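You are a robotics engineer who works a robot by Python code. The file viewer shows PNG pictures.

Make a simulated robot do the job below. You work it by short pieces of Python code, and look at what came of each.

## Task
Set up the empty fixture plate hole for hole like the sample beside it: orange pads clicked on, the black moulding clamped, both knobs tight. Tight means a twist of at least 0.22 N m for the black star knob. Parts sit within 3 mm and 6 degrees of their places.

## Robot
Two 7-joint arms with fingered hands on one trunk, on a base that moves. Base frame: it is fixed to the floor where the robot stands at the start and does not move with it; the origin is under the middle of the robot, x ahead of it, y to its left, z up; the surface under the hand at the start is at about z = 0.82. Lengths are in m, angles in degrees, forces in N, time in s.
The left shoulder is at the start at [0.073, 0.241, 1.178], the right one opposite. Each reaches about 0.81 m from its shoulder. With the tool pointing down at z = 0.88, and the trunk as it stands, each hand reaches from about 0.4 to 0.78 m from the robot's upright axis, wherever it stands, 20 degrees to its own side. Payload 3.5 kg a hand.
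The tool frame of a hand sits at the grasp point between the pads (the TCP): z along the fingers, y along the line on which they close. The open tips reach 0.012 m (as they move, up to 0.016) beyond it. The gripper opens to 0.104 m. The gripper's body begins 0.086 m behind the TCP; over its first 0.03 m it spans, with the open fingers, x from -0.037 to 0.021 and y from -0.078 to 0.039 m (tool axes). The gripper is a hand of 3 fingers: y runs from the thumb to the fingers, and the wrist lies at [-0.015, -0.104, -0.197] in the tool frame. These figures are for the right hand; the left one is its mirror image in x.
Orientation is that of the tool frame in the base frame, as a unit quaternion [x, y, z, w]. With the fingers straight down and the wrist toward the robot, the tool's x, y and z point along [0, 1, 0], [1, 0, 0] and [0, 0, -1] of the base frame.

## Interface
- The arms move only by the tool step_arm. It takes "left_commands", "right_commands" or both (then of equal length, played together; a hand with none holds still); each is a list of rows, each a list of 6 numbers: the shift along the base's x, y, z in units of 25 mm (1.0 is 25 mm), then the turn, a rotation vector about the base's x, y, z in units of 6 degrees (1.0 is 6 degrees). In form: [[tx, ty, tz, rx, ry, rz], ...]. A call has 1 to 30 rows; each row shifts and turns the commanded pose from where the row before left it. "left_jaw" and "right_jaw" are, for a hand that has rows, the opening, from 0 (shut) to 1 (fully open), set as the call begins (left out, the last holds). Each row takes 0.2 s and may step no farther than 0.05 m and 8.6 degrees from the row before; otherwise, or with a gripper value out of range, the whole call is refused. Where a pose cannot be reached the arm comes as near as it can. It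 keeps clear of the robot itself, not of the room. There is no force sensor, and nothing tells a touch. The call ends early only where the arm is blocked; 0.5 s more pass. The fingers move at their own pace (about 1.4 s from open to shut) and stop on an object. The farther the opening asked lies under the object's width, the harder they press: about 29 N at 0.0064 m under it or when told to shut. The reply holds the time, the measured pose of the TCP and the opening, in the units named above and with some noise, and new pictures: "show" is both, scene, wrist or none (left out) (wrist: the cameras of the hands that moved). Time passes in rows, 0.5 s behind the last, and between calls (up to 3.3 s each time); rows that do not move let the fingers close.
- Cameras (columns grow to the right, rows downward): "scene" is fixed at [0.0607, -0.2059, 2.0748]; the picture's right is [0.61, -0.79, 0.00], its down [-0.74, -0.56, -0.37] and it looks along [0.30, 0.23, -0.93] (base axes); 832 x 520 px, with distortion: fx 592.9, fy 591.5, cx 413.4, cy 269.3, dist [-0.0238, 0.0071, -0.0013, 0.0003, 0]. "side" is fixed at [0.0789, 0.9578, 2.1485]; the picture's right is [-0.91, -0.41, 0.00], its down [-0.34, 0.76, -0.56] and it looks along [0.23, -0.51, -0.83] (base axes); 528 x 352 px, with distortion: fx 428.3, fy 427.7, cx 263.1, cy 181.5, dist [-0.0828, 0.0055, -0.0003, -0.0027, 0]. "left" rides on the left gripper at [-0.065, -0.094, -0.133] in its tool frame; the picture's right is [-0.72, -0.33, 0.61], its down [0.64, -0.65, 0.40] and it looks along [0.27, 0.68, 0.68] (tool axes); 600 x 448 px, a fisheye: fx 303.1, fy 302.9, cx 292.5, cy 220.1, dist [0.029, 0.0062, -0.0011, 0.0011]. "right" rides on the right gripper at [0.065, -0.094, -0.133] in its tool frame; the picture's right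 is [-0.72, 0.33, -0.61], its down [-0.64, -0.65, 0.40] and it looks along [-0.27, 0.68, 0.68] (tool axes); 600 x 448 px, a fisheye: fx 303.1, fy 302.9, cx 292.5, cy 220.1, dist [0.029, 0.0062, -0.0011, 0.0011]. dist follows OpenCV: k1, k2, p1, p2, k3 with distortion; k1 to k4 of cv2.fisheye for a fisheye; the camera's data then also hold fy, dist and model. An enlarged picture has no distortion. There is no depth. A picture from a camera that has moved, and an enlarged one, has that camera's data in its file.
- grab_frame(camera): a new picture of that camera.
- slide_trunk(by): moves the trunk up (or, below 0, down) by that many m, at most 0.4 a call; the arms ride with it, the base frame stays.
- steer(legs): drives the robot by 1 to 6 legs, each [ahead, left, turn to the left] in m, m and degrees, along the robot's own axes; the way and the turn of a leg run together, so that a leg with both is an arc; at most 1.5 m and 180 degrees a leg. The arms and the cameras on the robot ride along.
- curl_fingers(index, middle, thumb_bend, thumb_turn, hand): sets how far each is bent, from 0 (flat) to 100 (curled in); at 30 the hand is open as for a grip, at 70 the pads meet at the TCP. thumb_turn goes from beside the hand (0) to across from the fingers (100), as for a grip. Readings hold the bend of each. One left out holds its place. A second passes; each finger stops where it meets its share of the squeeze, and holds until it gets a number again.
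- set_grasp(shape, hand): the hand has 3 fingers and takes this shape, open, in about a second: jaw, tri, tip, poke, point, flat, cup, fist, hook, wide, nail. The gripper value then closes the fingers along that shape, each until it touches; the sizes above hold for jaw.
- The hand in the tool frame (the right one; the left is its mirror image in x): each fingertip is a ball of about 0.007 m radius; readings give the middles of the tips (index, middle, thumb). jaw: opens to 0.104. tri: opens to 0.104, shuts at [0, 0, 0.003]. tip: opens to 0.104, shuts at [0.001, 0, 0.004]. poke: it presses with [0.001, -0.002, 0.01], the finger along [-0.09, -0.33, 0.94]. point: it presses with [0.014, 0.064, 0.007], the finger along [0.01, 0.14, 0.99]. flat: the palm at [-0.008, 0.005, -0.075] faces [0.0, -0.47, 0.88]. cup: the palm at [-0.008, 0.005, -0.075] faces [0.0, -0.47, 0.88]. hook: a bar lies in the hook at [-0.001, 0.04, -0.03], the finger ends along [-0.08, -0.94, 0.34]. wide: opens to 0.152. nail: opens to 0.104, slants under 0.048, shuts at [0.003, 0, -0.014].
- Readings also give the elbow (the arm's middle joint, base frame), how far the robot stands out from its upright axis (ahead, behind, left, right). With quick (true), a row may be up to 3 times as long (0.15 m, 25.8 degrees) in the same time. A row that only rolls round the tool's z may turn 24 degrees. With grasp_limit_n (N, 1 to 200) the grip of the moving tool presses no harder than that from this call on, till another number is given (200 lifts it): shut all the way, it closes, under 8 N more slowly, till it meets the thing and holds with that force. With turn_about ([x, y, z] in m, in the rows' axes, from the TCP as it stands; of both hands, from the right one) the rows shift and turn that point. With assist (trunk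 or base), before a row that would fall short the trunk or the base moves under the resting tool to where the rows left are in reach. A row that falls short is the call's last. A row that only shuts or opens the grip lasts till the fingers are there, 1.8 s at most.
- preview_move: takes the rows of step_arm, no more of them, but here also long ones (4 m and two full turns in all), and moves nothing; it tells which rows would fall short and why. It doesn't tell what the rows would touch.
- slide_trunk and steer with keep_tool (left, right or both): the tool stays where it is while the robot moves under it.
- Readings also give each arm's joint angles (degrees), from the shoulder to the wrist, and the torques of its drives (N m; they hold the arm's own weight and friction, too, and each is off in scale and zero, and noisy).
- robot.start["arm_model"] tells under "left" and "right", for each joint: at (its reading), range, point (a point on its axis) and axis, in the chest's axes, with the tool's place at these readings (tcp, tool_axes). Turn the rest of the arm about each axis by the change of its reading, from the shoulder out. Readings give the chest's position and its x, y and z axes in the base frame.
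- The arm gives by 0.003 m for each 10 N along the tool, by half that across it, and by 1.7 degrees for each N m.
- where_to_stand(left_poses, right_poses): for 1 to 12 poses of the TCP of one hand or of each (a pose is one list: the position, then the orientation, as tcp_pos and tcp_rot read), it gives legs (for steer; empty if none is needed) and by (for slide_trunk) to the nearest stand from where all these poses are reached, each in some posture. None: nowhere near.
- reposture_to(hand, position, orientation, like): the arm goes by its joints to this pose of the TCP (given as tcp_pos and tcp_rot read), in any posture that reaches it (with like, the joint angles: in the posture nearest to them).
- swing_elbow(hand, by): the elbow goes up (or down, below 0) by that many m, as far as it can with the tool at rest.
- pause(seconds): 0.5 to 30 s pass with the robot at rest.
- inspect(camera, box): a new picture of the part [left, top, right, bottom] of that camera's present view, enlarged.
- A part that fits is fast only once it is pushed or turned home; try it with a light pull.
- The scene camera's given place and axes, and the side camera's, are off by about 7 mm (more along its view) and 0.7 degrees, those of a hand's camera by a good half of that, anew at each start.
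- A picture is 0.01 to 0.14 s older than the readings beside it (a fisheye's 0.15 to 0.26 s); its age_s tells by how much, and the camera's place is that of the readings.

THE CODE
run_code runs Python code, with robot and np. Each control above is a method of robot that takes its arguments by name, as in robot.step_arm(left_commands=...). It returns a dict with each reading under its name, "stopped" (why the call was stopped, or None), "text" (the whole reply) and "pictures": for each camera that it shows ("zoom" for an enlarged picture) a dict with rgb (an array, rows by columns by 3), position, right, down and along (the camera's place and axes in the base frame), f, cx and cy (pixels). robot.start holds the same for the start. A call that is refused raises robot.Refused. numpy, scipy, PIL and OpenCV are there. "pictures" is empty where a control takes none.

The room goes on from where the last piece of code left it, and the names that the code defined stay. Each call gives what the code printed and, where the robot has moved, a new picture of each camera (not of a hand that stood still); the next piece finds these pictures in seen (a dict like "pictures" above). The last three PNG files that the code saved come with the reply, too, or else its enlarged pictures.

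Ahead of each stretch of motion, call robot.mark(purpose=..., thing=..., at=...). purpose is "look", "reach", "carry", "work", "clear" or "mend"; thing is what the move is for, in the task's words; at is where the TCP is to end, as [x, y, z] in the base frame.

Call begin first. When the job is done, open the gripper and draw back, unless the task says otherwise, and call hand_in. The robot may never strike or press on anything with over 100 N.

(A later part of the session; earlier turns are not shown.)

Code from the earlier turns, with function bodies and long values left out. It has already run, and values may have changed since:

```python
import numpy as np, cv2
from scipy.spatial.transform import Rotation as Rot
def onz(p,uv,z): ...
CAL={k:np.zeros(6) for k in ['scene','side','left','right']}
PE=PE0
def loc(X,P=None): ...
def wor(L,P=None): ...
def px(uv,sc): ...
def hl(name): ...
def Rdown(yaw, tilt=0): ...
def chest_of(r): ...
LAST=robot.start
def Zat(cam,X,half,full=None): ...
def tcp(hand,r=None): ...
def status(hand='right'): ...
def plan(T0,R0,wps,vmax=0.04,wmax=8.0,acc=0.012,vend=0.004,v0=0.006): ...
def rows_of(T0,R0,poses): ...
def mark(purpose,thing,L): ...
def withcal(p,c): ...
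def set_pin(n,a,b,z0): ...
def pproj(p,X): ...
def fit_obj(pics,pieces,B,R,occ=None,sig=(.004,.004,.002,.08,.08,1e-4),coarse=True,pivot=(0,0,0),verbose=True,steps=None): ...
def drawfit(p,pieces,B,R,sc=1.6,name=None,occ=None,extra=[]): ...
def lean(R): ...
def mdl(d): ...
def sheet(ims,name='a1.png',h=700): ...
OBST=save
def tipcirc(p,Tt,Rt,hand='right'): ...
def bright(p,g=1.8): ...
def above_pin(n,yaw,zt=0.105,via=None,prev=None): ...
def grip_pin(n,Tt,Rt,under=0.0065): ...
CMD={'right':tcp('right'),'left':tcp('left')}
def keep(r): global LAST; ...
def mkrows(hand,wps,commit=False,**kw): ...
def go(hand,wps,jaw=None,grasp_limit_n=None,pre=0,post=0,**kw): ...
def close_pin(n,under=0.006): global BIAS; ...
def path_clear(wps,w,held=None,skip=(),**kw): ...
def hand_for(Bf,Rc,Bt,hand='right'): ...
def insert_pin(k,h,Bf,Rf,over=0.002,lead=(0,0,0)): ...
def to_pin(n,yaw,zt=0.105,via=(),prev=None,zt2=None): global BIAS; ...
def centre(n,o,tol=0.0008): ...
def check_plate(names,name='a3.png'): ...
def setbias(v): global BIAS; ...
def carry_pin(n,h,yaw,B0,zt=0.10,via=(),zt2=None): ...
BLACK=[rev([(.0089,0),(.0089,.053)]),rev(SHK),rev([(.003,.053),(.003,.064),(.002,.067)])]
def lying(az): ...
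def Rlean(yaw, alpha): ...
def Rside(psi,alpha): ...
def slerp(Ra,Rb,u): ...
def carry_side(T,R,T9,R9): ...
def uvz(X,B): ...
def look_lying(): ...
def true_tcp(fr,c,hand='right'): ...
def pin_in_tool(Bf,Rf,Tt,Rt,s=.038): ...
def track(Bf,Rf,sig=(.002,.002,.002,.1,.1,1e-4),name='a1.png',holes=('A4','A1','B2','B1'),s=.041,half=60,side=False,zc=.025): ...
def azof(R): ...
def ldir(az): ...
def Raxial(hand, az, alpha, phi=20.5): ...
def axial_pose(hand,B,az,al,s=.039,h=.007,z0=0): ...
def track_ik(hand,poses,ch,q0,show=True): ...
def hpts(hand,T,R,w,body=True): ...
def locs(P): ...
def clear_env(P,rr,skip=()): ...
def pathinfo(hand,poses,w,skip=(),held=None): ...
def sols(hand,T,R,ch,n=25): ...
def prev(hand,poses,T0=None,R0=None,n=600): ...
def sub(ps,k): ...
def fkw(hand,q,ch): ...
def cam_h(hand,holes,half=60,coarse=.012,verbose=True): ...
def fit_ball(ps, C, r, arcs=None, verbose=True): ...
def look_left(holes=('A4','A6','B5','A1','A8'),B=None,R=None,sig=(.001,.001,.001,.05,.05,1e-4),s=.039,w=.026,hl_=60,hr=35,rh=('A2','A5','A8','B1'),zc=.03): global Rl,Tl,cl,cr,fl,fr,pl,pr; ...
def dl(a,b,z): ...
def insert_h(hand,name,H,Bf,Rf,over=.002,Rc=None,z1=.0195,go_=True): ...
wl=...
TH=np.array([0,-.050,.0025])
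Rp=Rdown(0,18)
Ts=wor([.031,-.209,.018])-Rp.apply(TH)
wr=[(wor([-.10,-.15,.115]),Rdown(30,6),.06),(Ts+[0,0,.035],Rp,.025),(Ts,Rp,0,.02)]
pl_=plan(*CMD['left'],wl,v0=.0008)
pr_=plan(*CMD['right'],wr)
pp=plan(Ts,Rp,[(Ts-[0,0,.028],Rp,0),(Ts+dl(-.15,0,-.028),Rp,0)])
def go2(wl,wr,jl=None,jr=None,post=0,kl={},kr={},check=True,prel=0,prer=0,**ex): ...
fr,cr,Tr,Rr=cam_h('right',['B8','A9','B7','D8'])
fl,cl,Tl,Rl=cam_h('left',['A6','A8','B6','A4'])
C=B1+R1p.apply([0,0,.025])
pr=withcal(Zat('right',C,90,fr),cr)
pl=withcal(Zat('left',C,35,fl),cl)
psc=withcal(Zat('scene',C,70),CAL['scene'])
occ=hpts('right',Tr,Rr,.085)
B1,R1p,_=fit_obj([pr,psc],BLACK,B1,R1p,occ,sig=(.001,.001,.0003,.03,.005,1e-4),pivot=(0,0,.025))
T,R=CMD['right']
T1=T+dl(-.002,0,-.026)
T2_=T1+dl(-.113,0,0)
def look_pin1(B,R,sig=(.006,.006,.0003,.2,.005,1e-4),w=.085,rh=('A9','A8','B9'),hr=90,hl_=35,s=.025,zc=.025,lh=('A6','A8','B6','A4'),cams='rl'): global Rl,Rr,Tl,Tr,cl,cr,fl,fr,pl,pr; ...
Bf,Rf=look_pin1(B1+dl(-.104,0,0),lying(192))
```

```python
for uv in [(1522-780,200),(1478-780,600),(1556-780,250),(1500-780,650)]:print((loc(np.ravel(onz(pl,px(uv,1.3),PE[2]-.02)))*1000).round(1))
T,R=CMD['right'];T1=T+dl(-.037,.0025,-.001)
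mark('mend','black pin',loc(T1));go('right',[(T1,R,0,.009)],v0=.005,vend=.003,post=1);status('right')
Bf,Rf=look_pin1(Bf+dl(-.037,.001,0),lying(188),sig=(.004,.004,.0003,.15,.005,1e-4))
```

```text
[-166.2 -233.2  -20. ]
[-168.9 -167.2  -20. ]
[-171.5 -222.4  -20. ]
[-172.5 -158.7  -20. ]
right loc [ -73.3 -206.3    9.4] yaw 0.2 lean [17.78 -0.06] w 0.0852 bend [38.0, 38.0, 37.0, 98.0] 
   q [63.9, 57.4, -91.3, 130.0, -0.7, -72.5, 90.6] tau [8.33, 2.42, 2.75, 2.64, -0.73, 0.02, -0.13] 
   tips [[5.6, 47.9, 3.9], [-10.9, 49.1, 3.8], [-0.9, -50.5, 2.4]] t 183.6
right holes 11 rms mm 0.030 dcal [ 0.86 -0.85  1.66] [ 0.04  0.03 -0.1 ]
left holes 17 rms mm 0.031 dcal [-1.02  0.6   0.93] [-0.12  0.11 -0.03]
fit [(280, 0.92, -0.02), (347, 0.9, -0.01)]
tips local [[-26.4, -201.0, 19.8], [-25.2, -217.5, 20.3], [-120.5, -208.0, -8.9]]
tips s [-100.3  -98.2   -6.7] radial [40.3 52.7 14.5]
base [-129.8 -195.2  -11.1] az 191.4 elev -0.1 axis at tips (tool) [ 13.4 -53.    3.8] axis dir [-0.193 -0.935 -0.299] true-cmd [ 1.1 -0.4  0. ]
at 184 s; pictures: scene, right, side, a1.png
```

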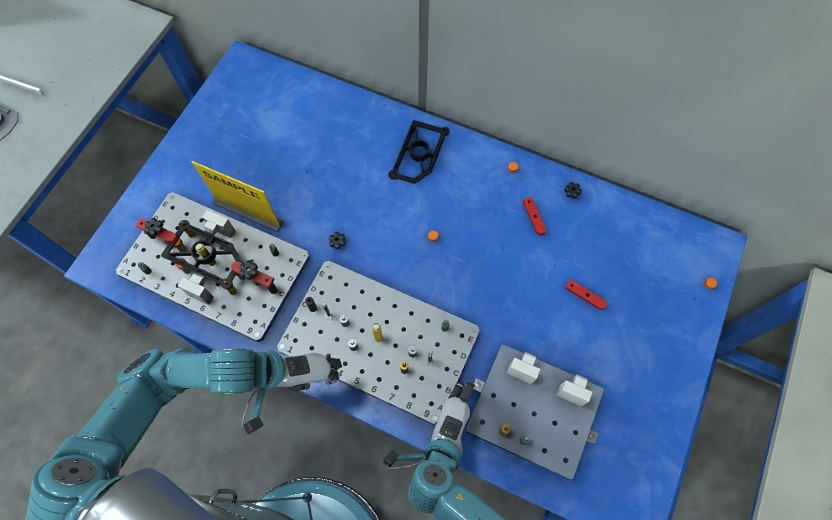

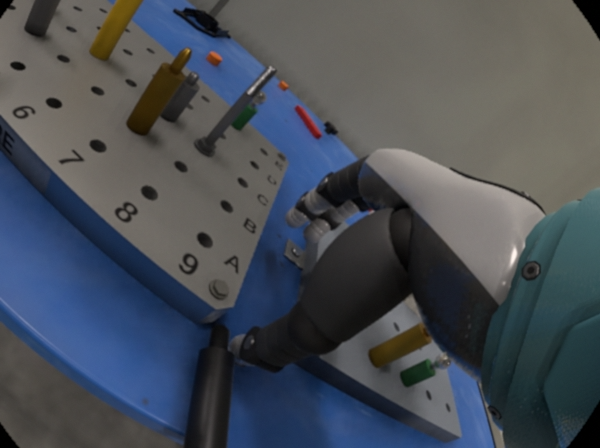

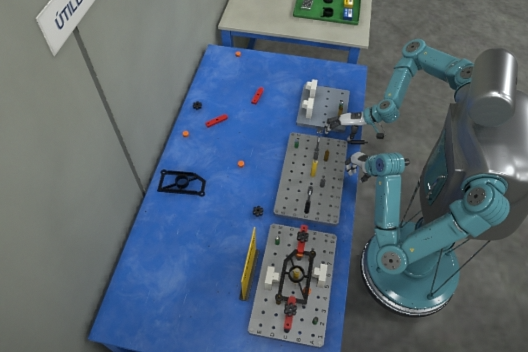

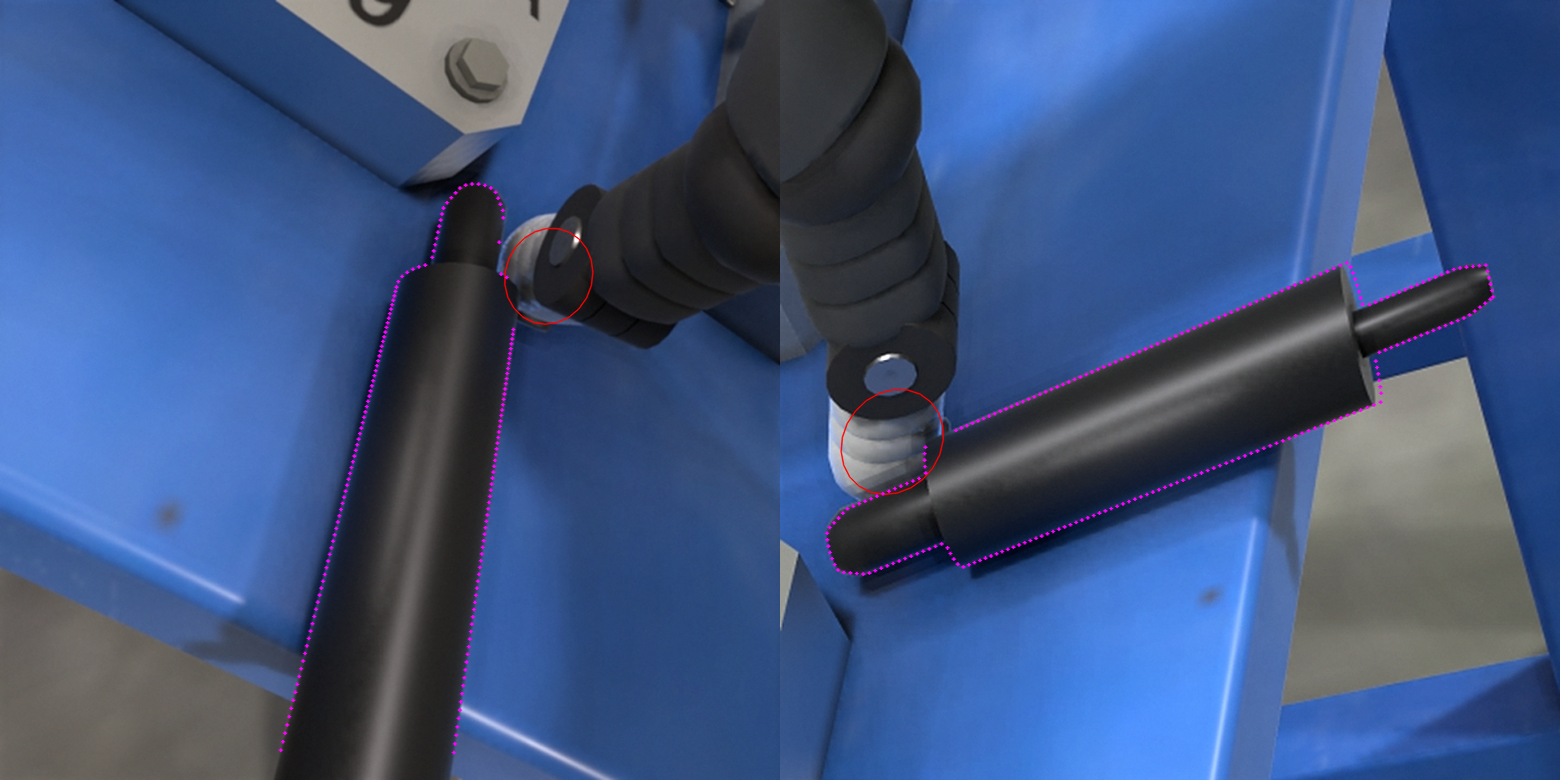

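```python
for p,uv in [(pr,(240,600)),(pr,(470,712)),(pl,(1255-780,520)),(pl,(1212-780,750)),(pl,(1345-780,20))]:print((loc(np.ravel(onz(p,px(uv,1.3),PE[2]-.0205)))*1000).round(1))
B1,R1p=Bf,Rf;az=191.4
OBST['black1']=[('cyl',*loc(B1+ldir(az)*s)[:2],.009,-.002) for s in np.linspace(-.012,.06,9)]
Rg=Raxial('right',az,68,38.5);Pp=B1+ldir(az)*.043;Pp[2]=PE[2]-.02+.0089
Tg=Pp-Rg.apply([-.0012,.0028,.0038])
for nm,tp in (('thumb',[.0005,-.011,.002]),('mid',[-.011,.0136,.004]),('idx',[.006,.0155,.004]),('thumb open',[.0005,-.021,.003])):print(nm,(loc(Tg+Rg.apply(tp))*1000).round(1))
pre=Tg+ldir(az)*.022+[0,0,.018];print('pre',loc(pre)*1000)
ch=chest_of(LAST)
for q,m,pts in sols('right',Tg,Rg,ch,30):print(q.round(0),int(m),(loc(pts[3])*1000).round(0),(loc(pts[5])*1000).round(0))
T,R=CMD['right']
w1=[(T+dl(.002,-.002,.012),R,.006,.012),(T+dl(-.015,-.006,.055),R,.03),(wor([-.175,-.21,.045]),slerp(R,Rg,.6),.04),(pre,Rg,0,.025)]
p1=plan(T,R,w1);pathinfo('right',p1,.085);pathinfo('right',p1,.028)
R9=Rdown(0)*Rot.from_euler('xy',[7,13],degrees=True)
p3=plan(Tg,Rg,[(Tg+dl(.02,0,.04),slerp(Rg,R9,.2),.02),(wor([-.07,-.19,.09]),slerp(Rg,R9,.7),.04),(wor([0,-.157,.072]),R9,0,.025)])
print(len(p1),len(p3),lean(R9));prev('right',p1+[(Tg,Rg)]);prev('right',sub(p1,2)+[(Tg,Rg)]+p3)
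```

```text
[-168.5 -187.9  -20.5]
[-168.5 -221.3  -20.5]
[-168.8 -187.5  -20.5]
[-168.2 -150.4  -20.5]
[-169.9 -277.9  -20.5]
thumb [-178.6 -193.   -17.2]
mid [-169.3 -218.   -12.1]
idx [-165.7 -208.     1.4]
thumb open [-181.5 -185.6  -23.3]
pre [-197.8721 -205.935     7.5781]
[-16.  30. -43. 115.  84.  68. -28.] 29 [-569. -375.   83.] [-398. -172.   -8.]
[-31.   5. -17. 115.  59.  39. -16.] 27 [-646. -259.   89.] [-398. -172.   -8.]
[-13.  32. -47. 115. -93. -72. 151.] 20 [-555. -385.   84.] [-398. -172.   -8.]
parts [-2, 13, 34, 28, 22, 16, 12, 13, 14, 17, 21, 24, 26, 28] black1
env [10, 21, 43, 46, 40, 36, 37, 38, 37, 35, 34, 35, 35, 36] plate:36
parts [14, 26, 44, 40, 35, 31, 26, 21, 14, 8, 3, 2, 3, 5] black1
env [11, 26, 46, 44, 46, 49, 45, 42, 38, 34, 30, 28, 28, 28] plate:36
14 14 [-6.9826 12.7927]
right hand would fall short: row 5, 6, 7 (row 5: joint 4 at its end (1 is at the shoulder); short by 0.015 m and 6.0 degrees; another posture of the arm reaches the last pose; with assist the robot looks for a place from which the rows are in reach)
right hand would fall short: row 3, 4 (row 3: joint 4 at its end (1 is at the shoulder); short by 0.032 m and 14.0 degrees; another posture of the arm reaches the last pose; with assist the robot looks for a place from which the rows are in reach)
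at 184 s; pictures: scene, side
```

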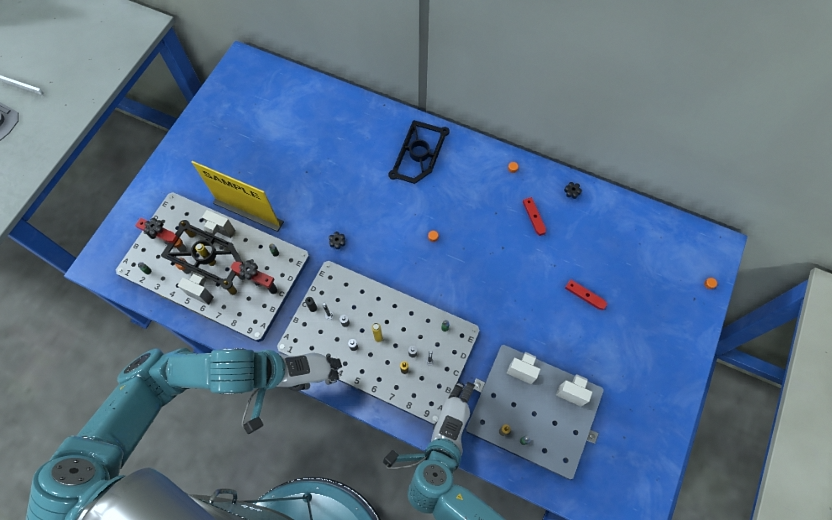

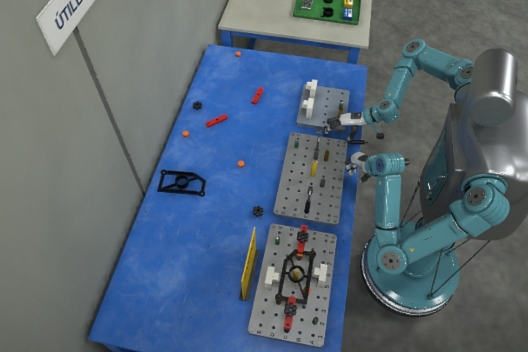

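```python
Pp=B1+ldir(az)*.042;Pp[2]=PE[2]-.02+.0089;Tg=Pp-Rg.apply([-.0012,.0028,.0038])
pre=Tg+ldir(az)*.040+[0,0,.005];print('pre',loc(pre)*1000)
w1=[(T+dl(.003,-.004,.014),slerp(R,Rg,.05),.008,.012),(wor([-.085,-.213,.036]),slerp(R,Rg,.45),.03),(wor([-.16,-.213,.036]),slerp(R,Rg,.88),.03),(pre+dl(-.004,0,.028),Rg,.02,.025),(pre,Rg,0,.015)]
p1=plan(T,R,w1);pathinfo('right',p1,.05);pathinfo('right',p1,.027)
print(len(p1));prev('right',p1+[(Tg,Rg)]);prev('right',p1+[(Tg,Rg)]+sub(p3,2))
Pl,rl_=hpts('left',*CMD['left'],.028)
print('to left hand',min((np.linalg.norm(hpts('right',Tq,Rq,.03)[0][:,None]-Pl[None],axis=2)-hpts('right',Tq,Rq,.03)[1][:,None]-rl_[None]).min() for Tq,Rq in p1+p3))
```

```text
pre [-214.5367 -209.2951   -5.4219]
parts [6, 9, 8, 8, 8, 8, 8, 8, 7, 10, 23, 22, 15] black1
env [10, 12, 11, 10, 10, 10, 21, 26, 26, 36, 49, 38, 31] plate:36
parts [14, 18, 18, 18, 17, 15, 15, 15, 13, 9, 17, 14, 7] black1
env [11, 15, 15, 16, 17, 17, 22, 33, 31, 37, 46, 37, 31] plate:36
13
every row is in reach
every row is in reach
to left hand 0.12879572767680847
at 184 s; pictures: scene, side
```

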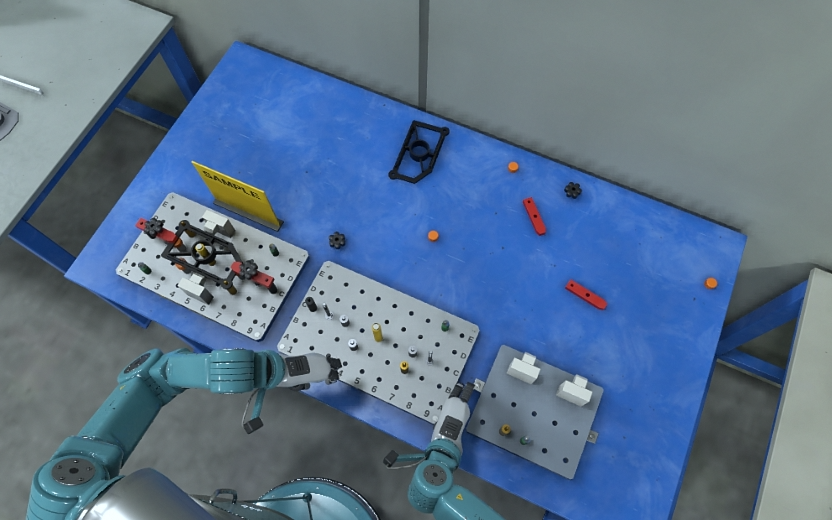

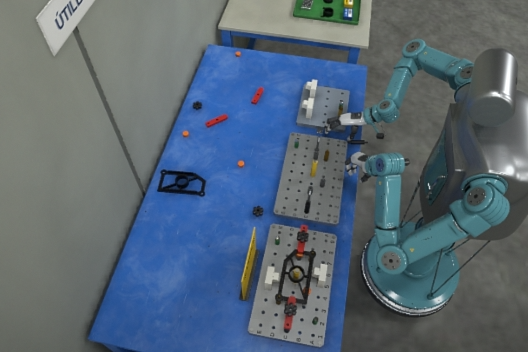

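```python
w1=[(T+dl(.003,-.004,.016),slerp(R,Rg,.05),.008,.012),(wor([-.078,-.215,.046]),slerp(R,Rg,.47),.03),(wor([-.16,-.215,.048]),slerp(R,Rg,.92),.03),(pre+dl(-.008,0,.040),Rg,.02,.022),(pre,Rg,0,.015)]
p1=plan(T,R,w1,vmax=.035);pathinfo('right',p1,.05);pathinfo('right',p1,.027)
if prev('right',p1+[(Tg,Rg)]+sub(p3,2)):
    mark('mend','black pin',loc(Tg));go('right',w1,jaw=.027/.104,grasp_limit_n=9,vmax=.035,post=2);status('right')
    Bf,Rf=look_pin1(B1,R1p,sig=(.002,.002,.0003,.05,.005,1e-4),w=.027,rh=('A9','A8','A7','B8'),hr=70,zc=.05,hl_=40,cams='l')
```

```text
parts [6, 11, 13, 16, 19, 19, 19, 19, 18, 18, 26, 28, 22, 15] black1
env [10, 13, 14, 16, 19, 19, 26, 37, 37, 44, 55, 52, 39, 31] plate:36
parts [15, 21, 23, 26, 28, 26, 26, 26, 25, 21, 24, 21, 15, 7] black1
env [12, 17, 19, 23, 26, 27, 29, 41, 43, 47, 55, 50, 38, 31] plate:36
every row is in reach
right loc [-214.4 -209.5   -5.2] yaw -62.1 lean [52.06 10.38] w 0.0264 bend [60.0, 60.0, 60.0, 100.0] 
   q [7.2, 45.4, -80.5, 118.1, -84.4, -98.7, 153.4] tau [1.25, 2.75, 0.22, 4.27, -1.06, -0.4, -0.23] 
   tips [[6.7, 20.9, 4.0], [-10.6, 21.1, 3.9], [0.3, -21.5, 3.8]] t 187.0
right holes 2 rms mm 0.001 dcal [0.29 1.12 0.68] [-0.13  0.09 -0.01]
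left holes 17 rms mm 0.031 dcal [-1.    0.61  0.85] [-0.11  0.1  -0.02]
fit [(279, 0.89, 0.0)]
tips local [[-199.9, -219.3, 10.4], [-202.8, -231.0, -2.0], [-217.5, -192.9, -18.5]]
tips s [72.8 79.3 84.7] radial [25.1 21.2 23.5]
base [-130.1 -193.8   -9.6] az 194.7 elev -3.2 axis at tips (tool) [-10.4  -0.6   3.8] axis dir [-0.37  -0.22  -0.903] true-cmd [ 1.8 -0.1  0.5]
at 187 s; pictures: scene, right, side, a1.png
```

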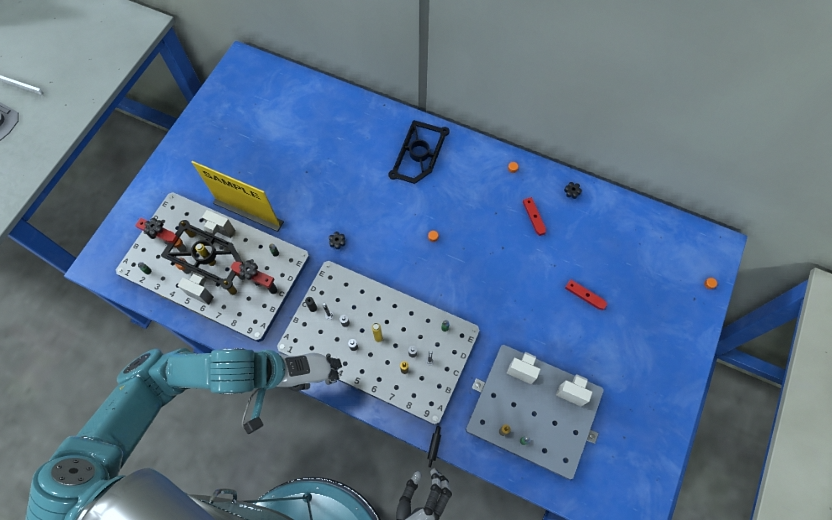

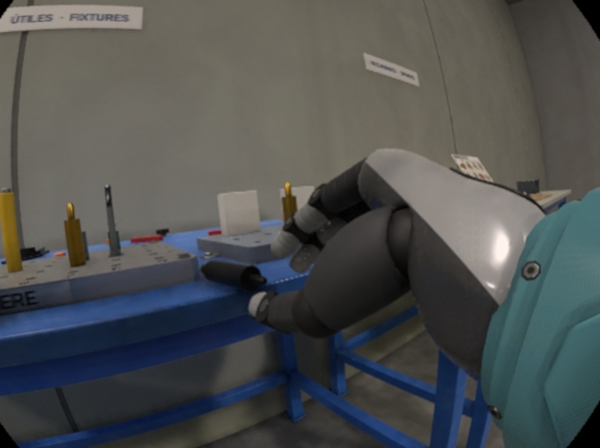

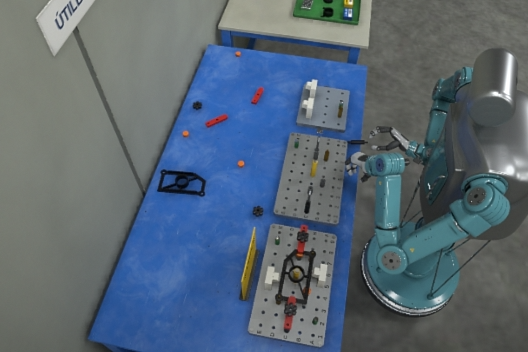

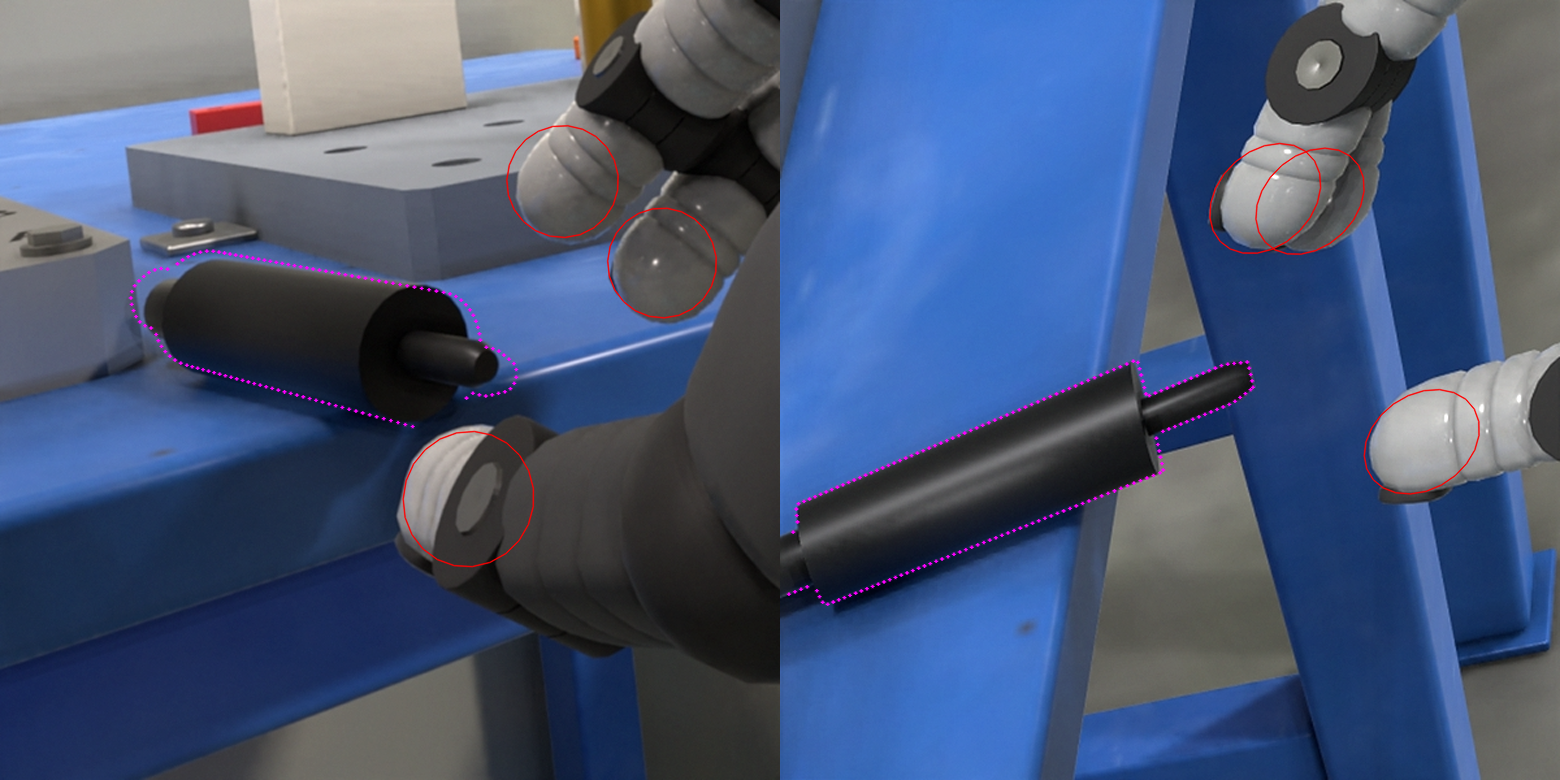

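```python
psc=withcal(Zat('scene',Tr,70),CAL['scene']);psd=withcal(Zat('side',Tr,44),CAL['side'])
Bq,Rq,_=fit_obj([pl,psc,psd],BLACK,B1,lying(191.4),None,sig=(.002,.002,.0002,.05,.003,1e-4),pivot=(0,0,.025));print(loc(Bq)*1000,azof(Rq)%360,Rq.apply([0,0,1])[2])
ims=[drawfit(bright(pr,1.4),BLACK,B1,lying(191.4),1.3,None,None,tipcirc(pr,Tr,Rr))]
for p in (psc,psd):
    im=drawfit(bright(p,1.2),BLACK,B1,lying(191.4),3,None,None,tipcirc(p,Tr,Rr));u=(pproj(p,(Tr+B1)/2+dl(-.02,0,0))*3).astype(int);y0=np.clip(u[1]-390,0,im.shape[0]-780);ims.append(im[y0:y0+780,u[0]-300:u[0]+300])
sheet(ims,'a1.png',h=780)
```

```text
fit [(265, 0.84, 0.0), (153, 0.62, 0.1), (90, 0.59, 0.08)]
[-129.7496 -195.4249  -11.0491] 191.0433216340479 0.000514292515750827
at 187 s; pictures: a1.png
```

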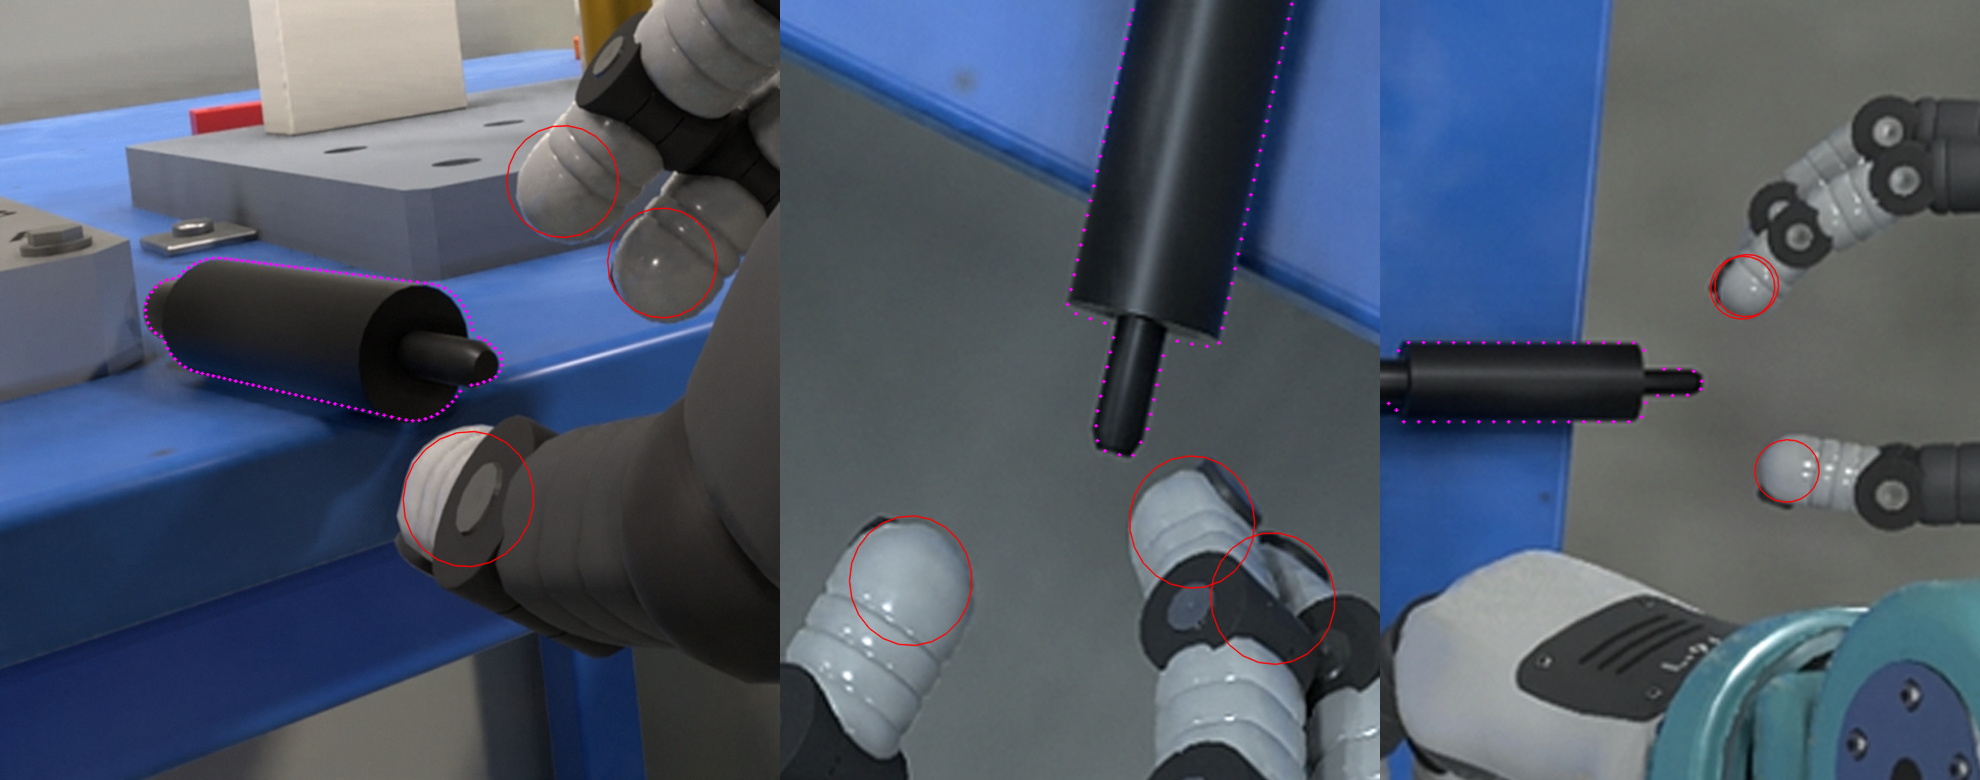

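```python
B1=Bq;az=191.1;Pp=B1+ldir(az)*.042;Pp[2]=PE[2]-.02+.0089;Tg=Pp-Rg.apply([-.0012,.0028,.0038]);BR=dl(.0012,-.0001,.0003)
mark('mend','black pin',loc(Tg))
go('right',[(Tg-BR+ldir(az)*.018+[0,0,.0008],Rg,.008,.014),(Tg-BR,Rg,0,.007)],vend=.003,post=2);status('right')
Bf,Rf=look_pin1(B1,lying(az),sig=(.002,.002,.0003,.05,.005,1e-4),w=.027,rh=('A9','A8','A7','B8'),hr=65,zc=.035,hl_=35,cams='rls')
```

```text
right loc [-176.  -202.7  -10.3] yaw -62.1 lean [52.06 10.38] w 0.0264 bend [60.0, 60.0, 60.0, 100.0] 
   q [10.8, 42.7, -77.5, 114.9, -80.1, -94.7, 152.9] tau [2.92, 2.68, 0.7, 3.62, -0.85, -0.28, -0.28] 
   tips [[6.7, 20.9, 4.0], [-10.6, 21.1, 3.9], [0.3, -21.5, 3.8]] t 188.4
right holes 2 rms mm 0.006 dcal [-1.36 -0.59  2.11] [ 0.13 -0.07 -0.04]
left holes 17 rms mm 0.030 dcal [-1.12  0.64  0.94] [-0.13  0.1  -0.02]
fit [(128, 0.62, -0.04), (332, 0.88, 0.01), (86, 0.67, 0.08)]
tips local [[-162.2, -211.5, 5.1], [-165.0, -223.3, -7.3], [-179.8, -185.3, -23.9]]
tips s [35.  40.2 47.2] radial [18.8 20.6 23.5]
base [-129.7 -195.5  -11.1] az 191.4 elev -0.3 axis at tips (tool) [-1.5  2.5  3.8] axis dir [-0.298 -0.239 -0.924] true-cmd [ 1.5 -0.4  0.4]
at 188 s; pictures: scene, right, side, a1.png
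```

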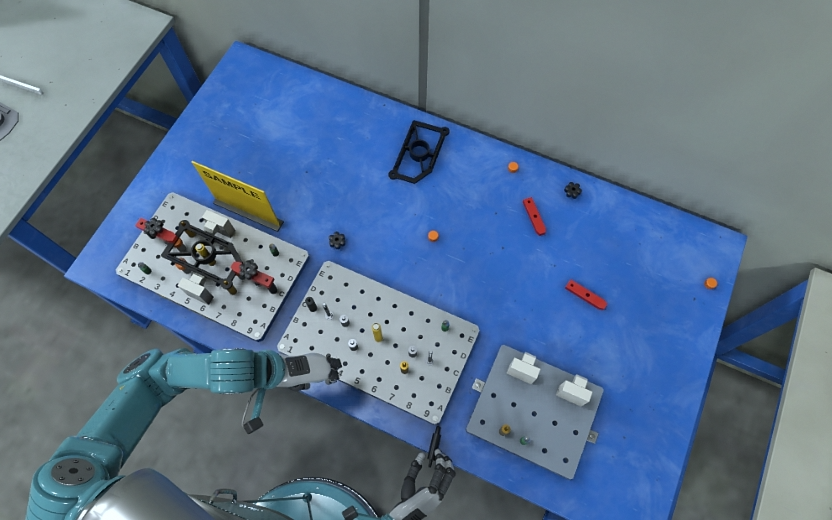

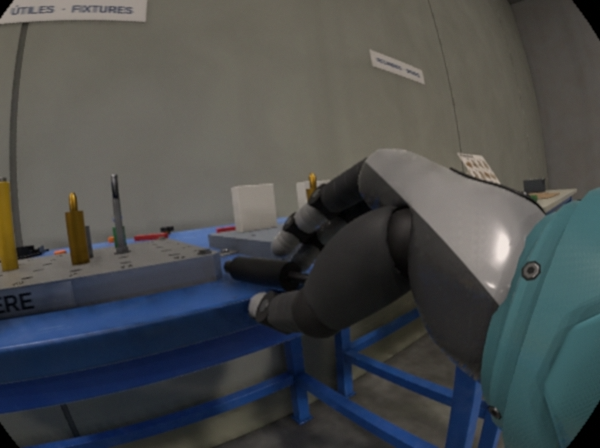

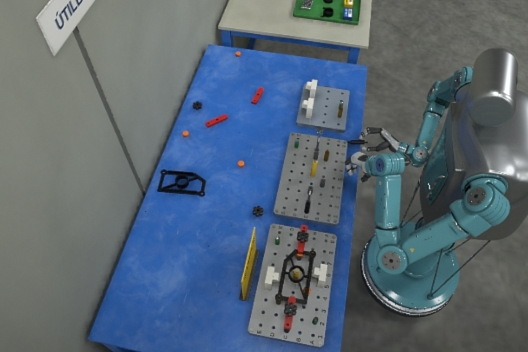

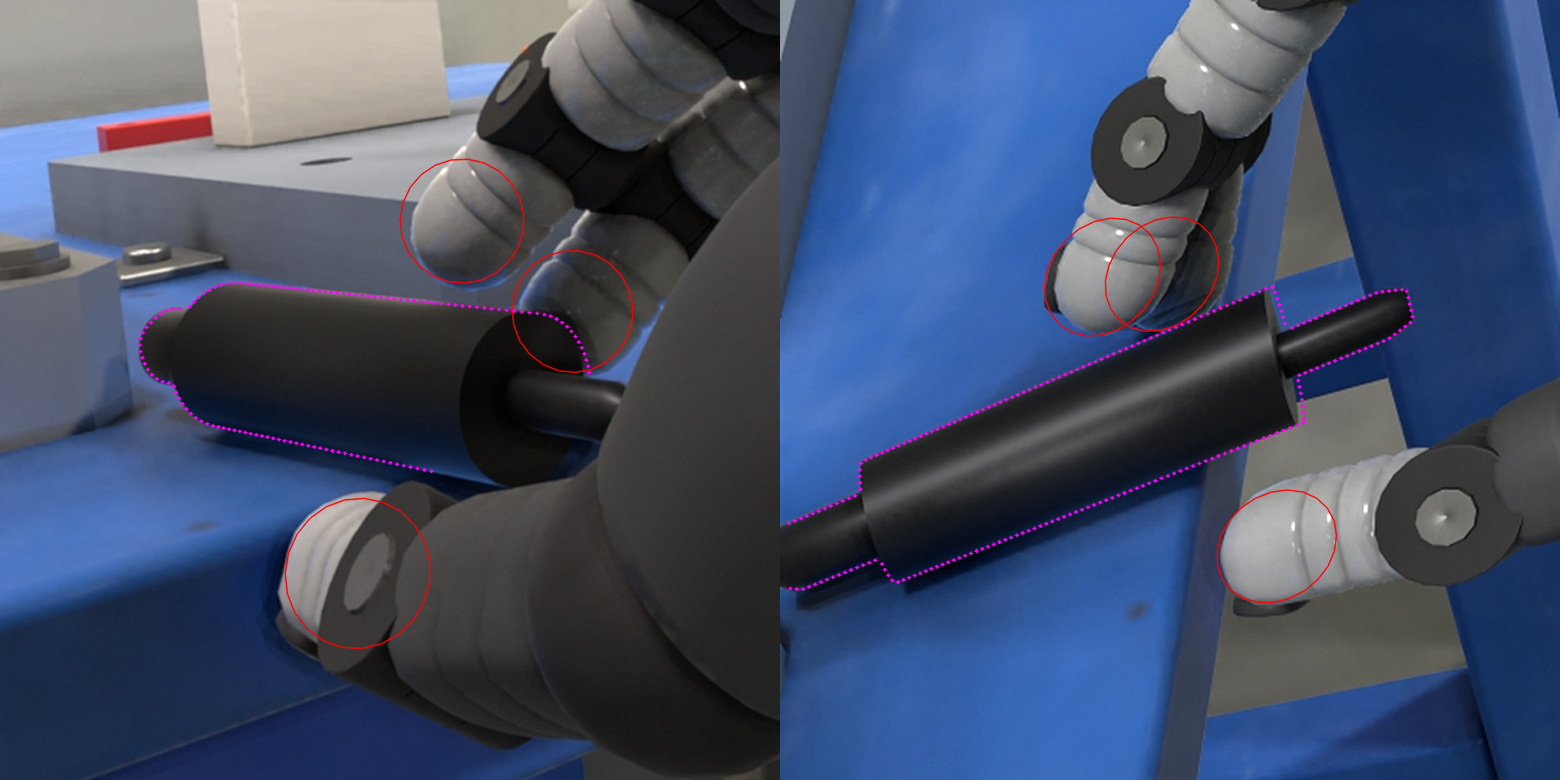

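```python
keep(robot.curl_fingers(index=64.5,middle=66.5,thumb_bend=74,hand='right'));status('right')
RK=dict(rh=('A9','A8','A7','B8'),hr=65,zc=.035,hl_=35,cams='rls')
Bf,Rf=look_pin1(Bf,lying(az),sig=(.002,.002,.002,.08,.08,1e-4),w=.014,s=.041,**RK)
```

```text
right loc [-176.2 -202.6  -10. ] yaw -62.0 lean [52.02 10.56] w 0.0126 bend [63.0, 64.0, 68.0, 100.0] 
   q [10.8, 42.8, -77.5, 115.0, -80.1, -94.7, 152.9] tau [3.79, 3.83, 1.33, 3.52, -0.67, -0.27, -0.3] 
   tips [[6.7, 15.8, 3.6], [-11.9, 14.2, 2.7], [-0.1, -11.2, 2.5]] t 190.2
right holes 3 rms mm 0.015 dcal [-1.93 -0.5   2.05] [ 0.16  0.03 -0.07]
left holes 17 rms mm 0.044 dcal [-1.04  0.35  0.89] [-0.15  0.08  0.  ]
fit [(103, 0.75, 0.01), (279, 0.9, -0.03), (74, 0.65, 0.14)]
tips local [[-164.6, -207.7, 2.7], [-169.2, -219.1, -11.4], [-177.2, -193.0, -17.4]]
tips s [36.8 44.2 45.2] radial [14.6 14.4 14.4]
base [-130.2 -193.8  -11. ] az 195.1 elev -0.3 axis at tips (tool) [-2.4  3.3  3.8] axis dir [-0.337 -0.188 -0.923] true-cmd [ 1.4 -0.2  0.8]
at 190 s; pictures: scene, right, side, a1.png
```

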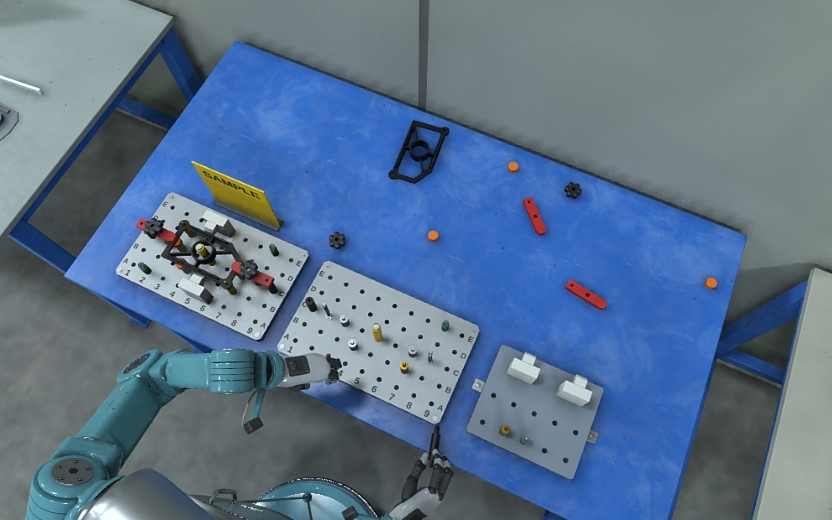

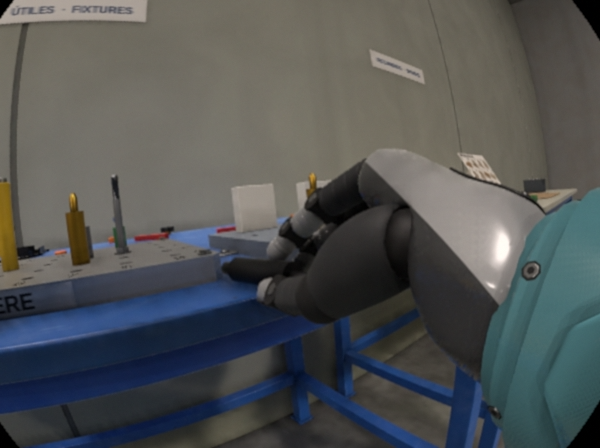

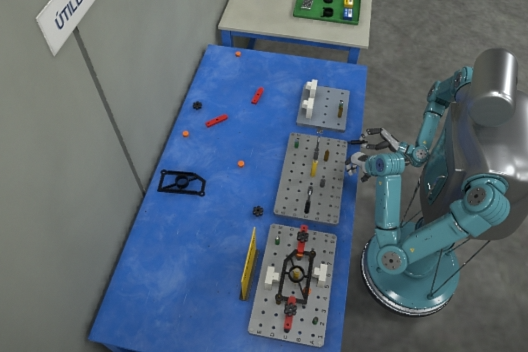

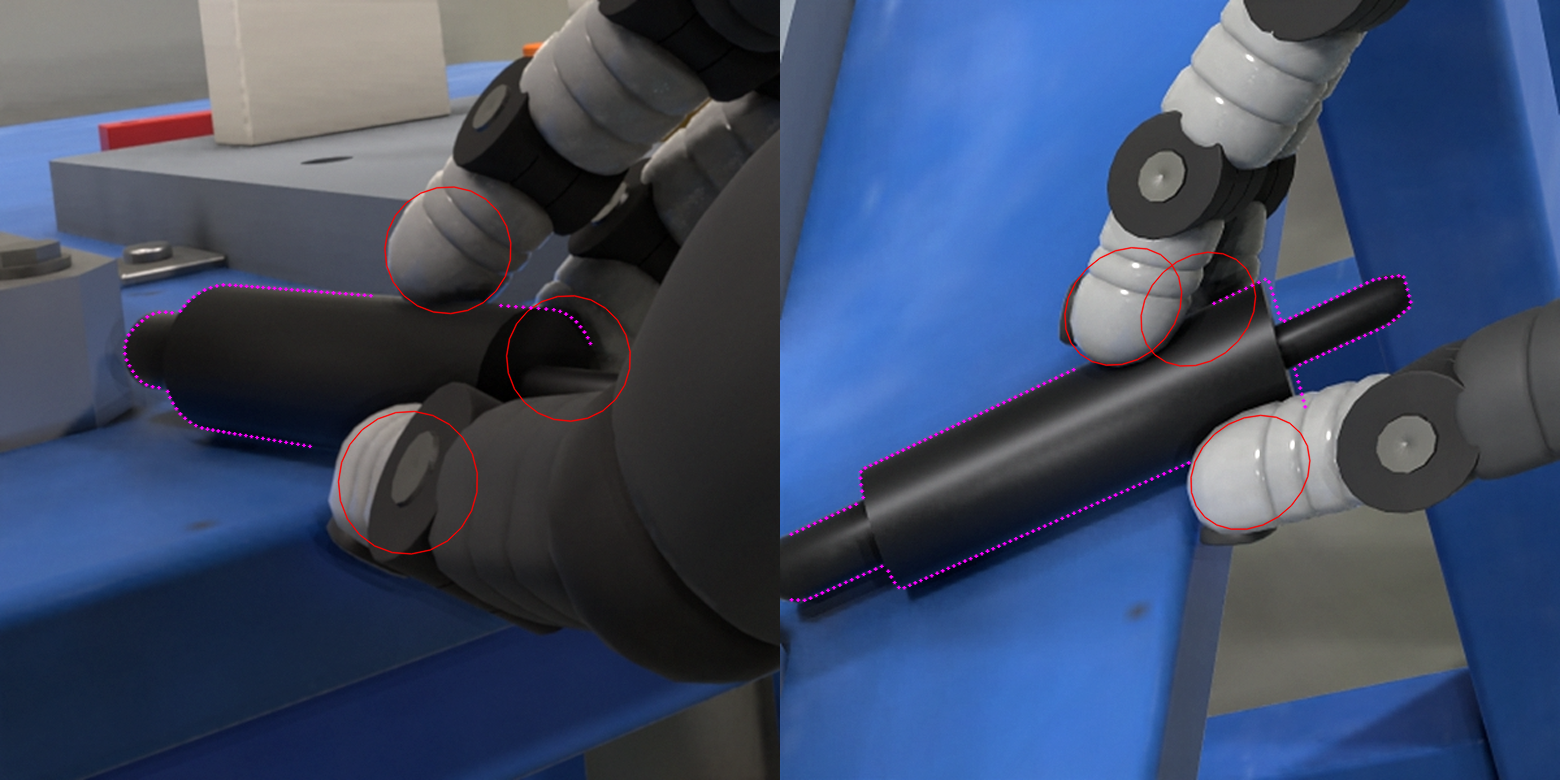

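```python
T,R=CMD['right'];ax=np.array([-.24,-.12,-.963]);ax/=np.linalg.norm(ax)
def Rhold(yaw,ax):
    R1=Rdown(yaw);v=R1.apply(ax);k=np.cross(v,[0,0,1]);return Rot.from_rotvec(k/np.linalg.norm(k)*np.arcsin(np.linalg.norm(k)))*R1
R9=Rhold(-3,ax);Ra=slerp(R,R9,.22);T1=T+dl(.032,-.012,.042)
B0=np.array([-.0026,.003,.0038])-ax*.0425;T9=wor(hl('C9')+[0,0,.026])-R9.apply(B0)
w0=[(T+dl(.001,-.002,.010),R,.005,.010),(T1,Ra,0,.016)];w3=[(wor([-.065,-.195,.088]),slerp(R,R9,.72),.04),(T9+[0,0,.008],R9,.006,.025),(T9,R9,0,.01)]
p0=plan(T,R,w0,v0=.006,vend=.010,vmax=.02);p3=plan(T1,Ra,w3,v0=.01);OBST.pop('black1',None)
hp=(np.array([B0+ax*s for s in np.linspace(-.012,.053,7)]),np.r_[.005,np.full(6,.009)]);pathinfo('right',p0+p3,.016,held=hp)
if prev('right',p0+p3+[(T9-[0,0,.028],R9)]):
    mark('mend','black pin',loc(T9));go('right',w0,v0=.006,vend=.010,vmax=.02);status('right')
    Tq,Rq=tcp('right');v=Rq.apply([-.28,-.15,-.95]);k=np.cross([0,0,1],v);Rg_=Rot.from_rotvec(k/np.linalg.norm(k)*np.arccos(v[2]/np.linalg.norm(v)))
    Bf,Rf=look_pin1(Tq+Rq.apply([-.0026,.003,.0038])-v*.042,Rg_,sig=(.003,.003,.003,.12,.12,1e-4),w=.014,s=.041,**dict(RK,cams='rl'))
```

```text
parts [114, 106, 97, 88, 80, 78, 75, 74, 77, 83, 83, 70, 56, 44, 33, 26, 24, 23] studC8
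env [3, 7, 15, 24, 32, 33, 32, 35, 43, 53, 64, 70, 72, 72, 71, 68, 66, 58] table:36
held [-1, -1, 0, 3, 7, 6, 7, 9, 14, 19, 24, 27, 26, 23, 21, 19, 17, 9] plate:0
every row is in reach
right loc [-145.2 -213.6   30.9] yaw -43.1 lean [42.83 10.67] w 0.0114 bend [65.0, 64.0, 68.0, 100.0] 
   q [18.8, 53.9, -73.4, 135.0, -56.2, -87.5, 128.2] tau [4.18, 4.39, 1.66, 4.3, -1.51, -0.22, -0.14] 
   tips [[7.4, 14.3, 4.1], [-11.9, 13.8, 4.9], [-1.2, -11.3, 3.5]] t 191.6
right holes 26 rms mm 0.025 dcal [0.09 2.15 0.53] [0.37 0.25 0.86]
left holes 17 rms mm 0.054 dcal [-0.91  0.02  0.74] [-0.17  0.01  0.04]
fit [(99, 0.61, 0.09), (267, 0.65, 0.02)]
tips local [[-129.9, -214.8, 39.3], [-134.5, -229.7, 27.9], [-148.0, -207.0, 20.8]]
tips s [39.3 41.7 44.2] radial [15.4 15.4 13.1]
base [-103.9 -204.7    7.6] az 196.4 elev 27.6 axis at tips (tool) [-2.2  1.9  3.8] axis dir [-0.162 -0.113 -0.98 ] true-cmd [ 1.   0.1 -1.4]
at 192 s; pictures: scene, right, side, a1.png
```

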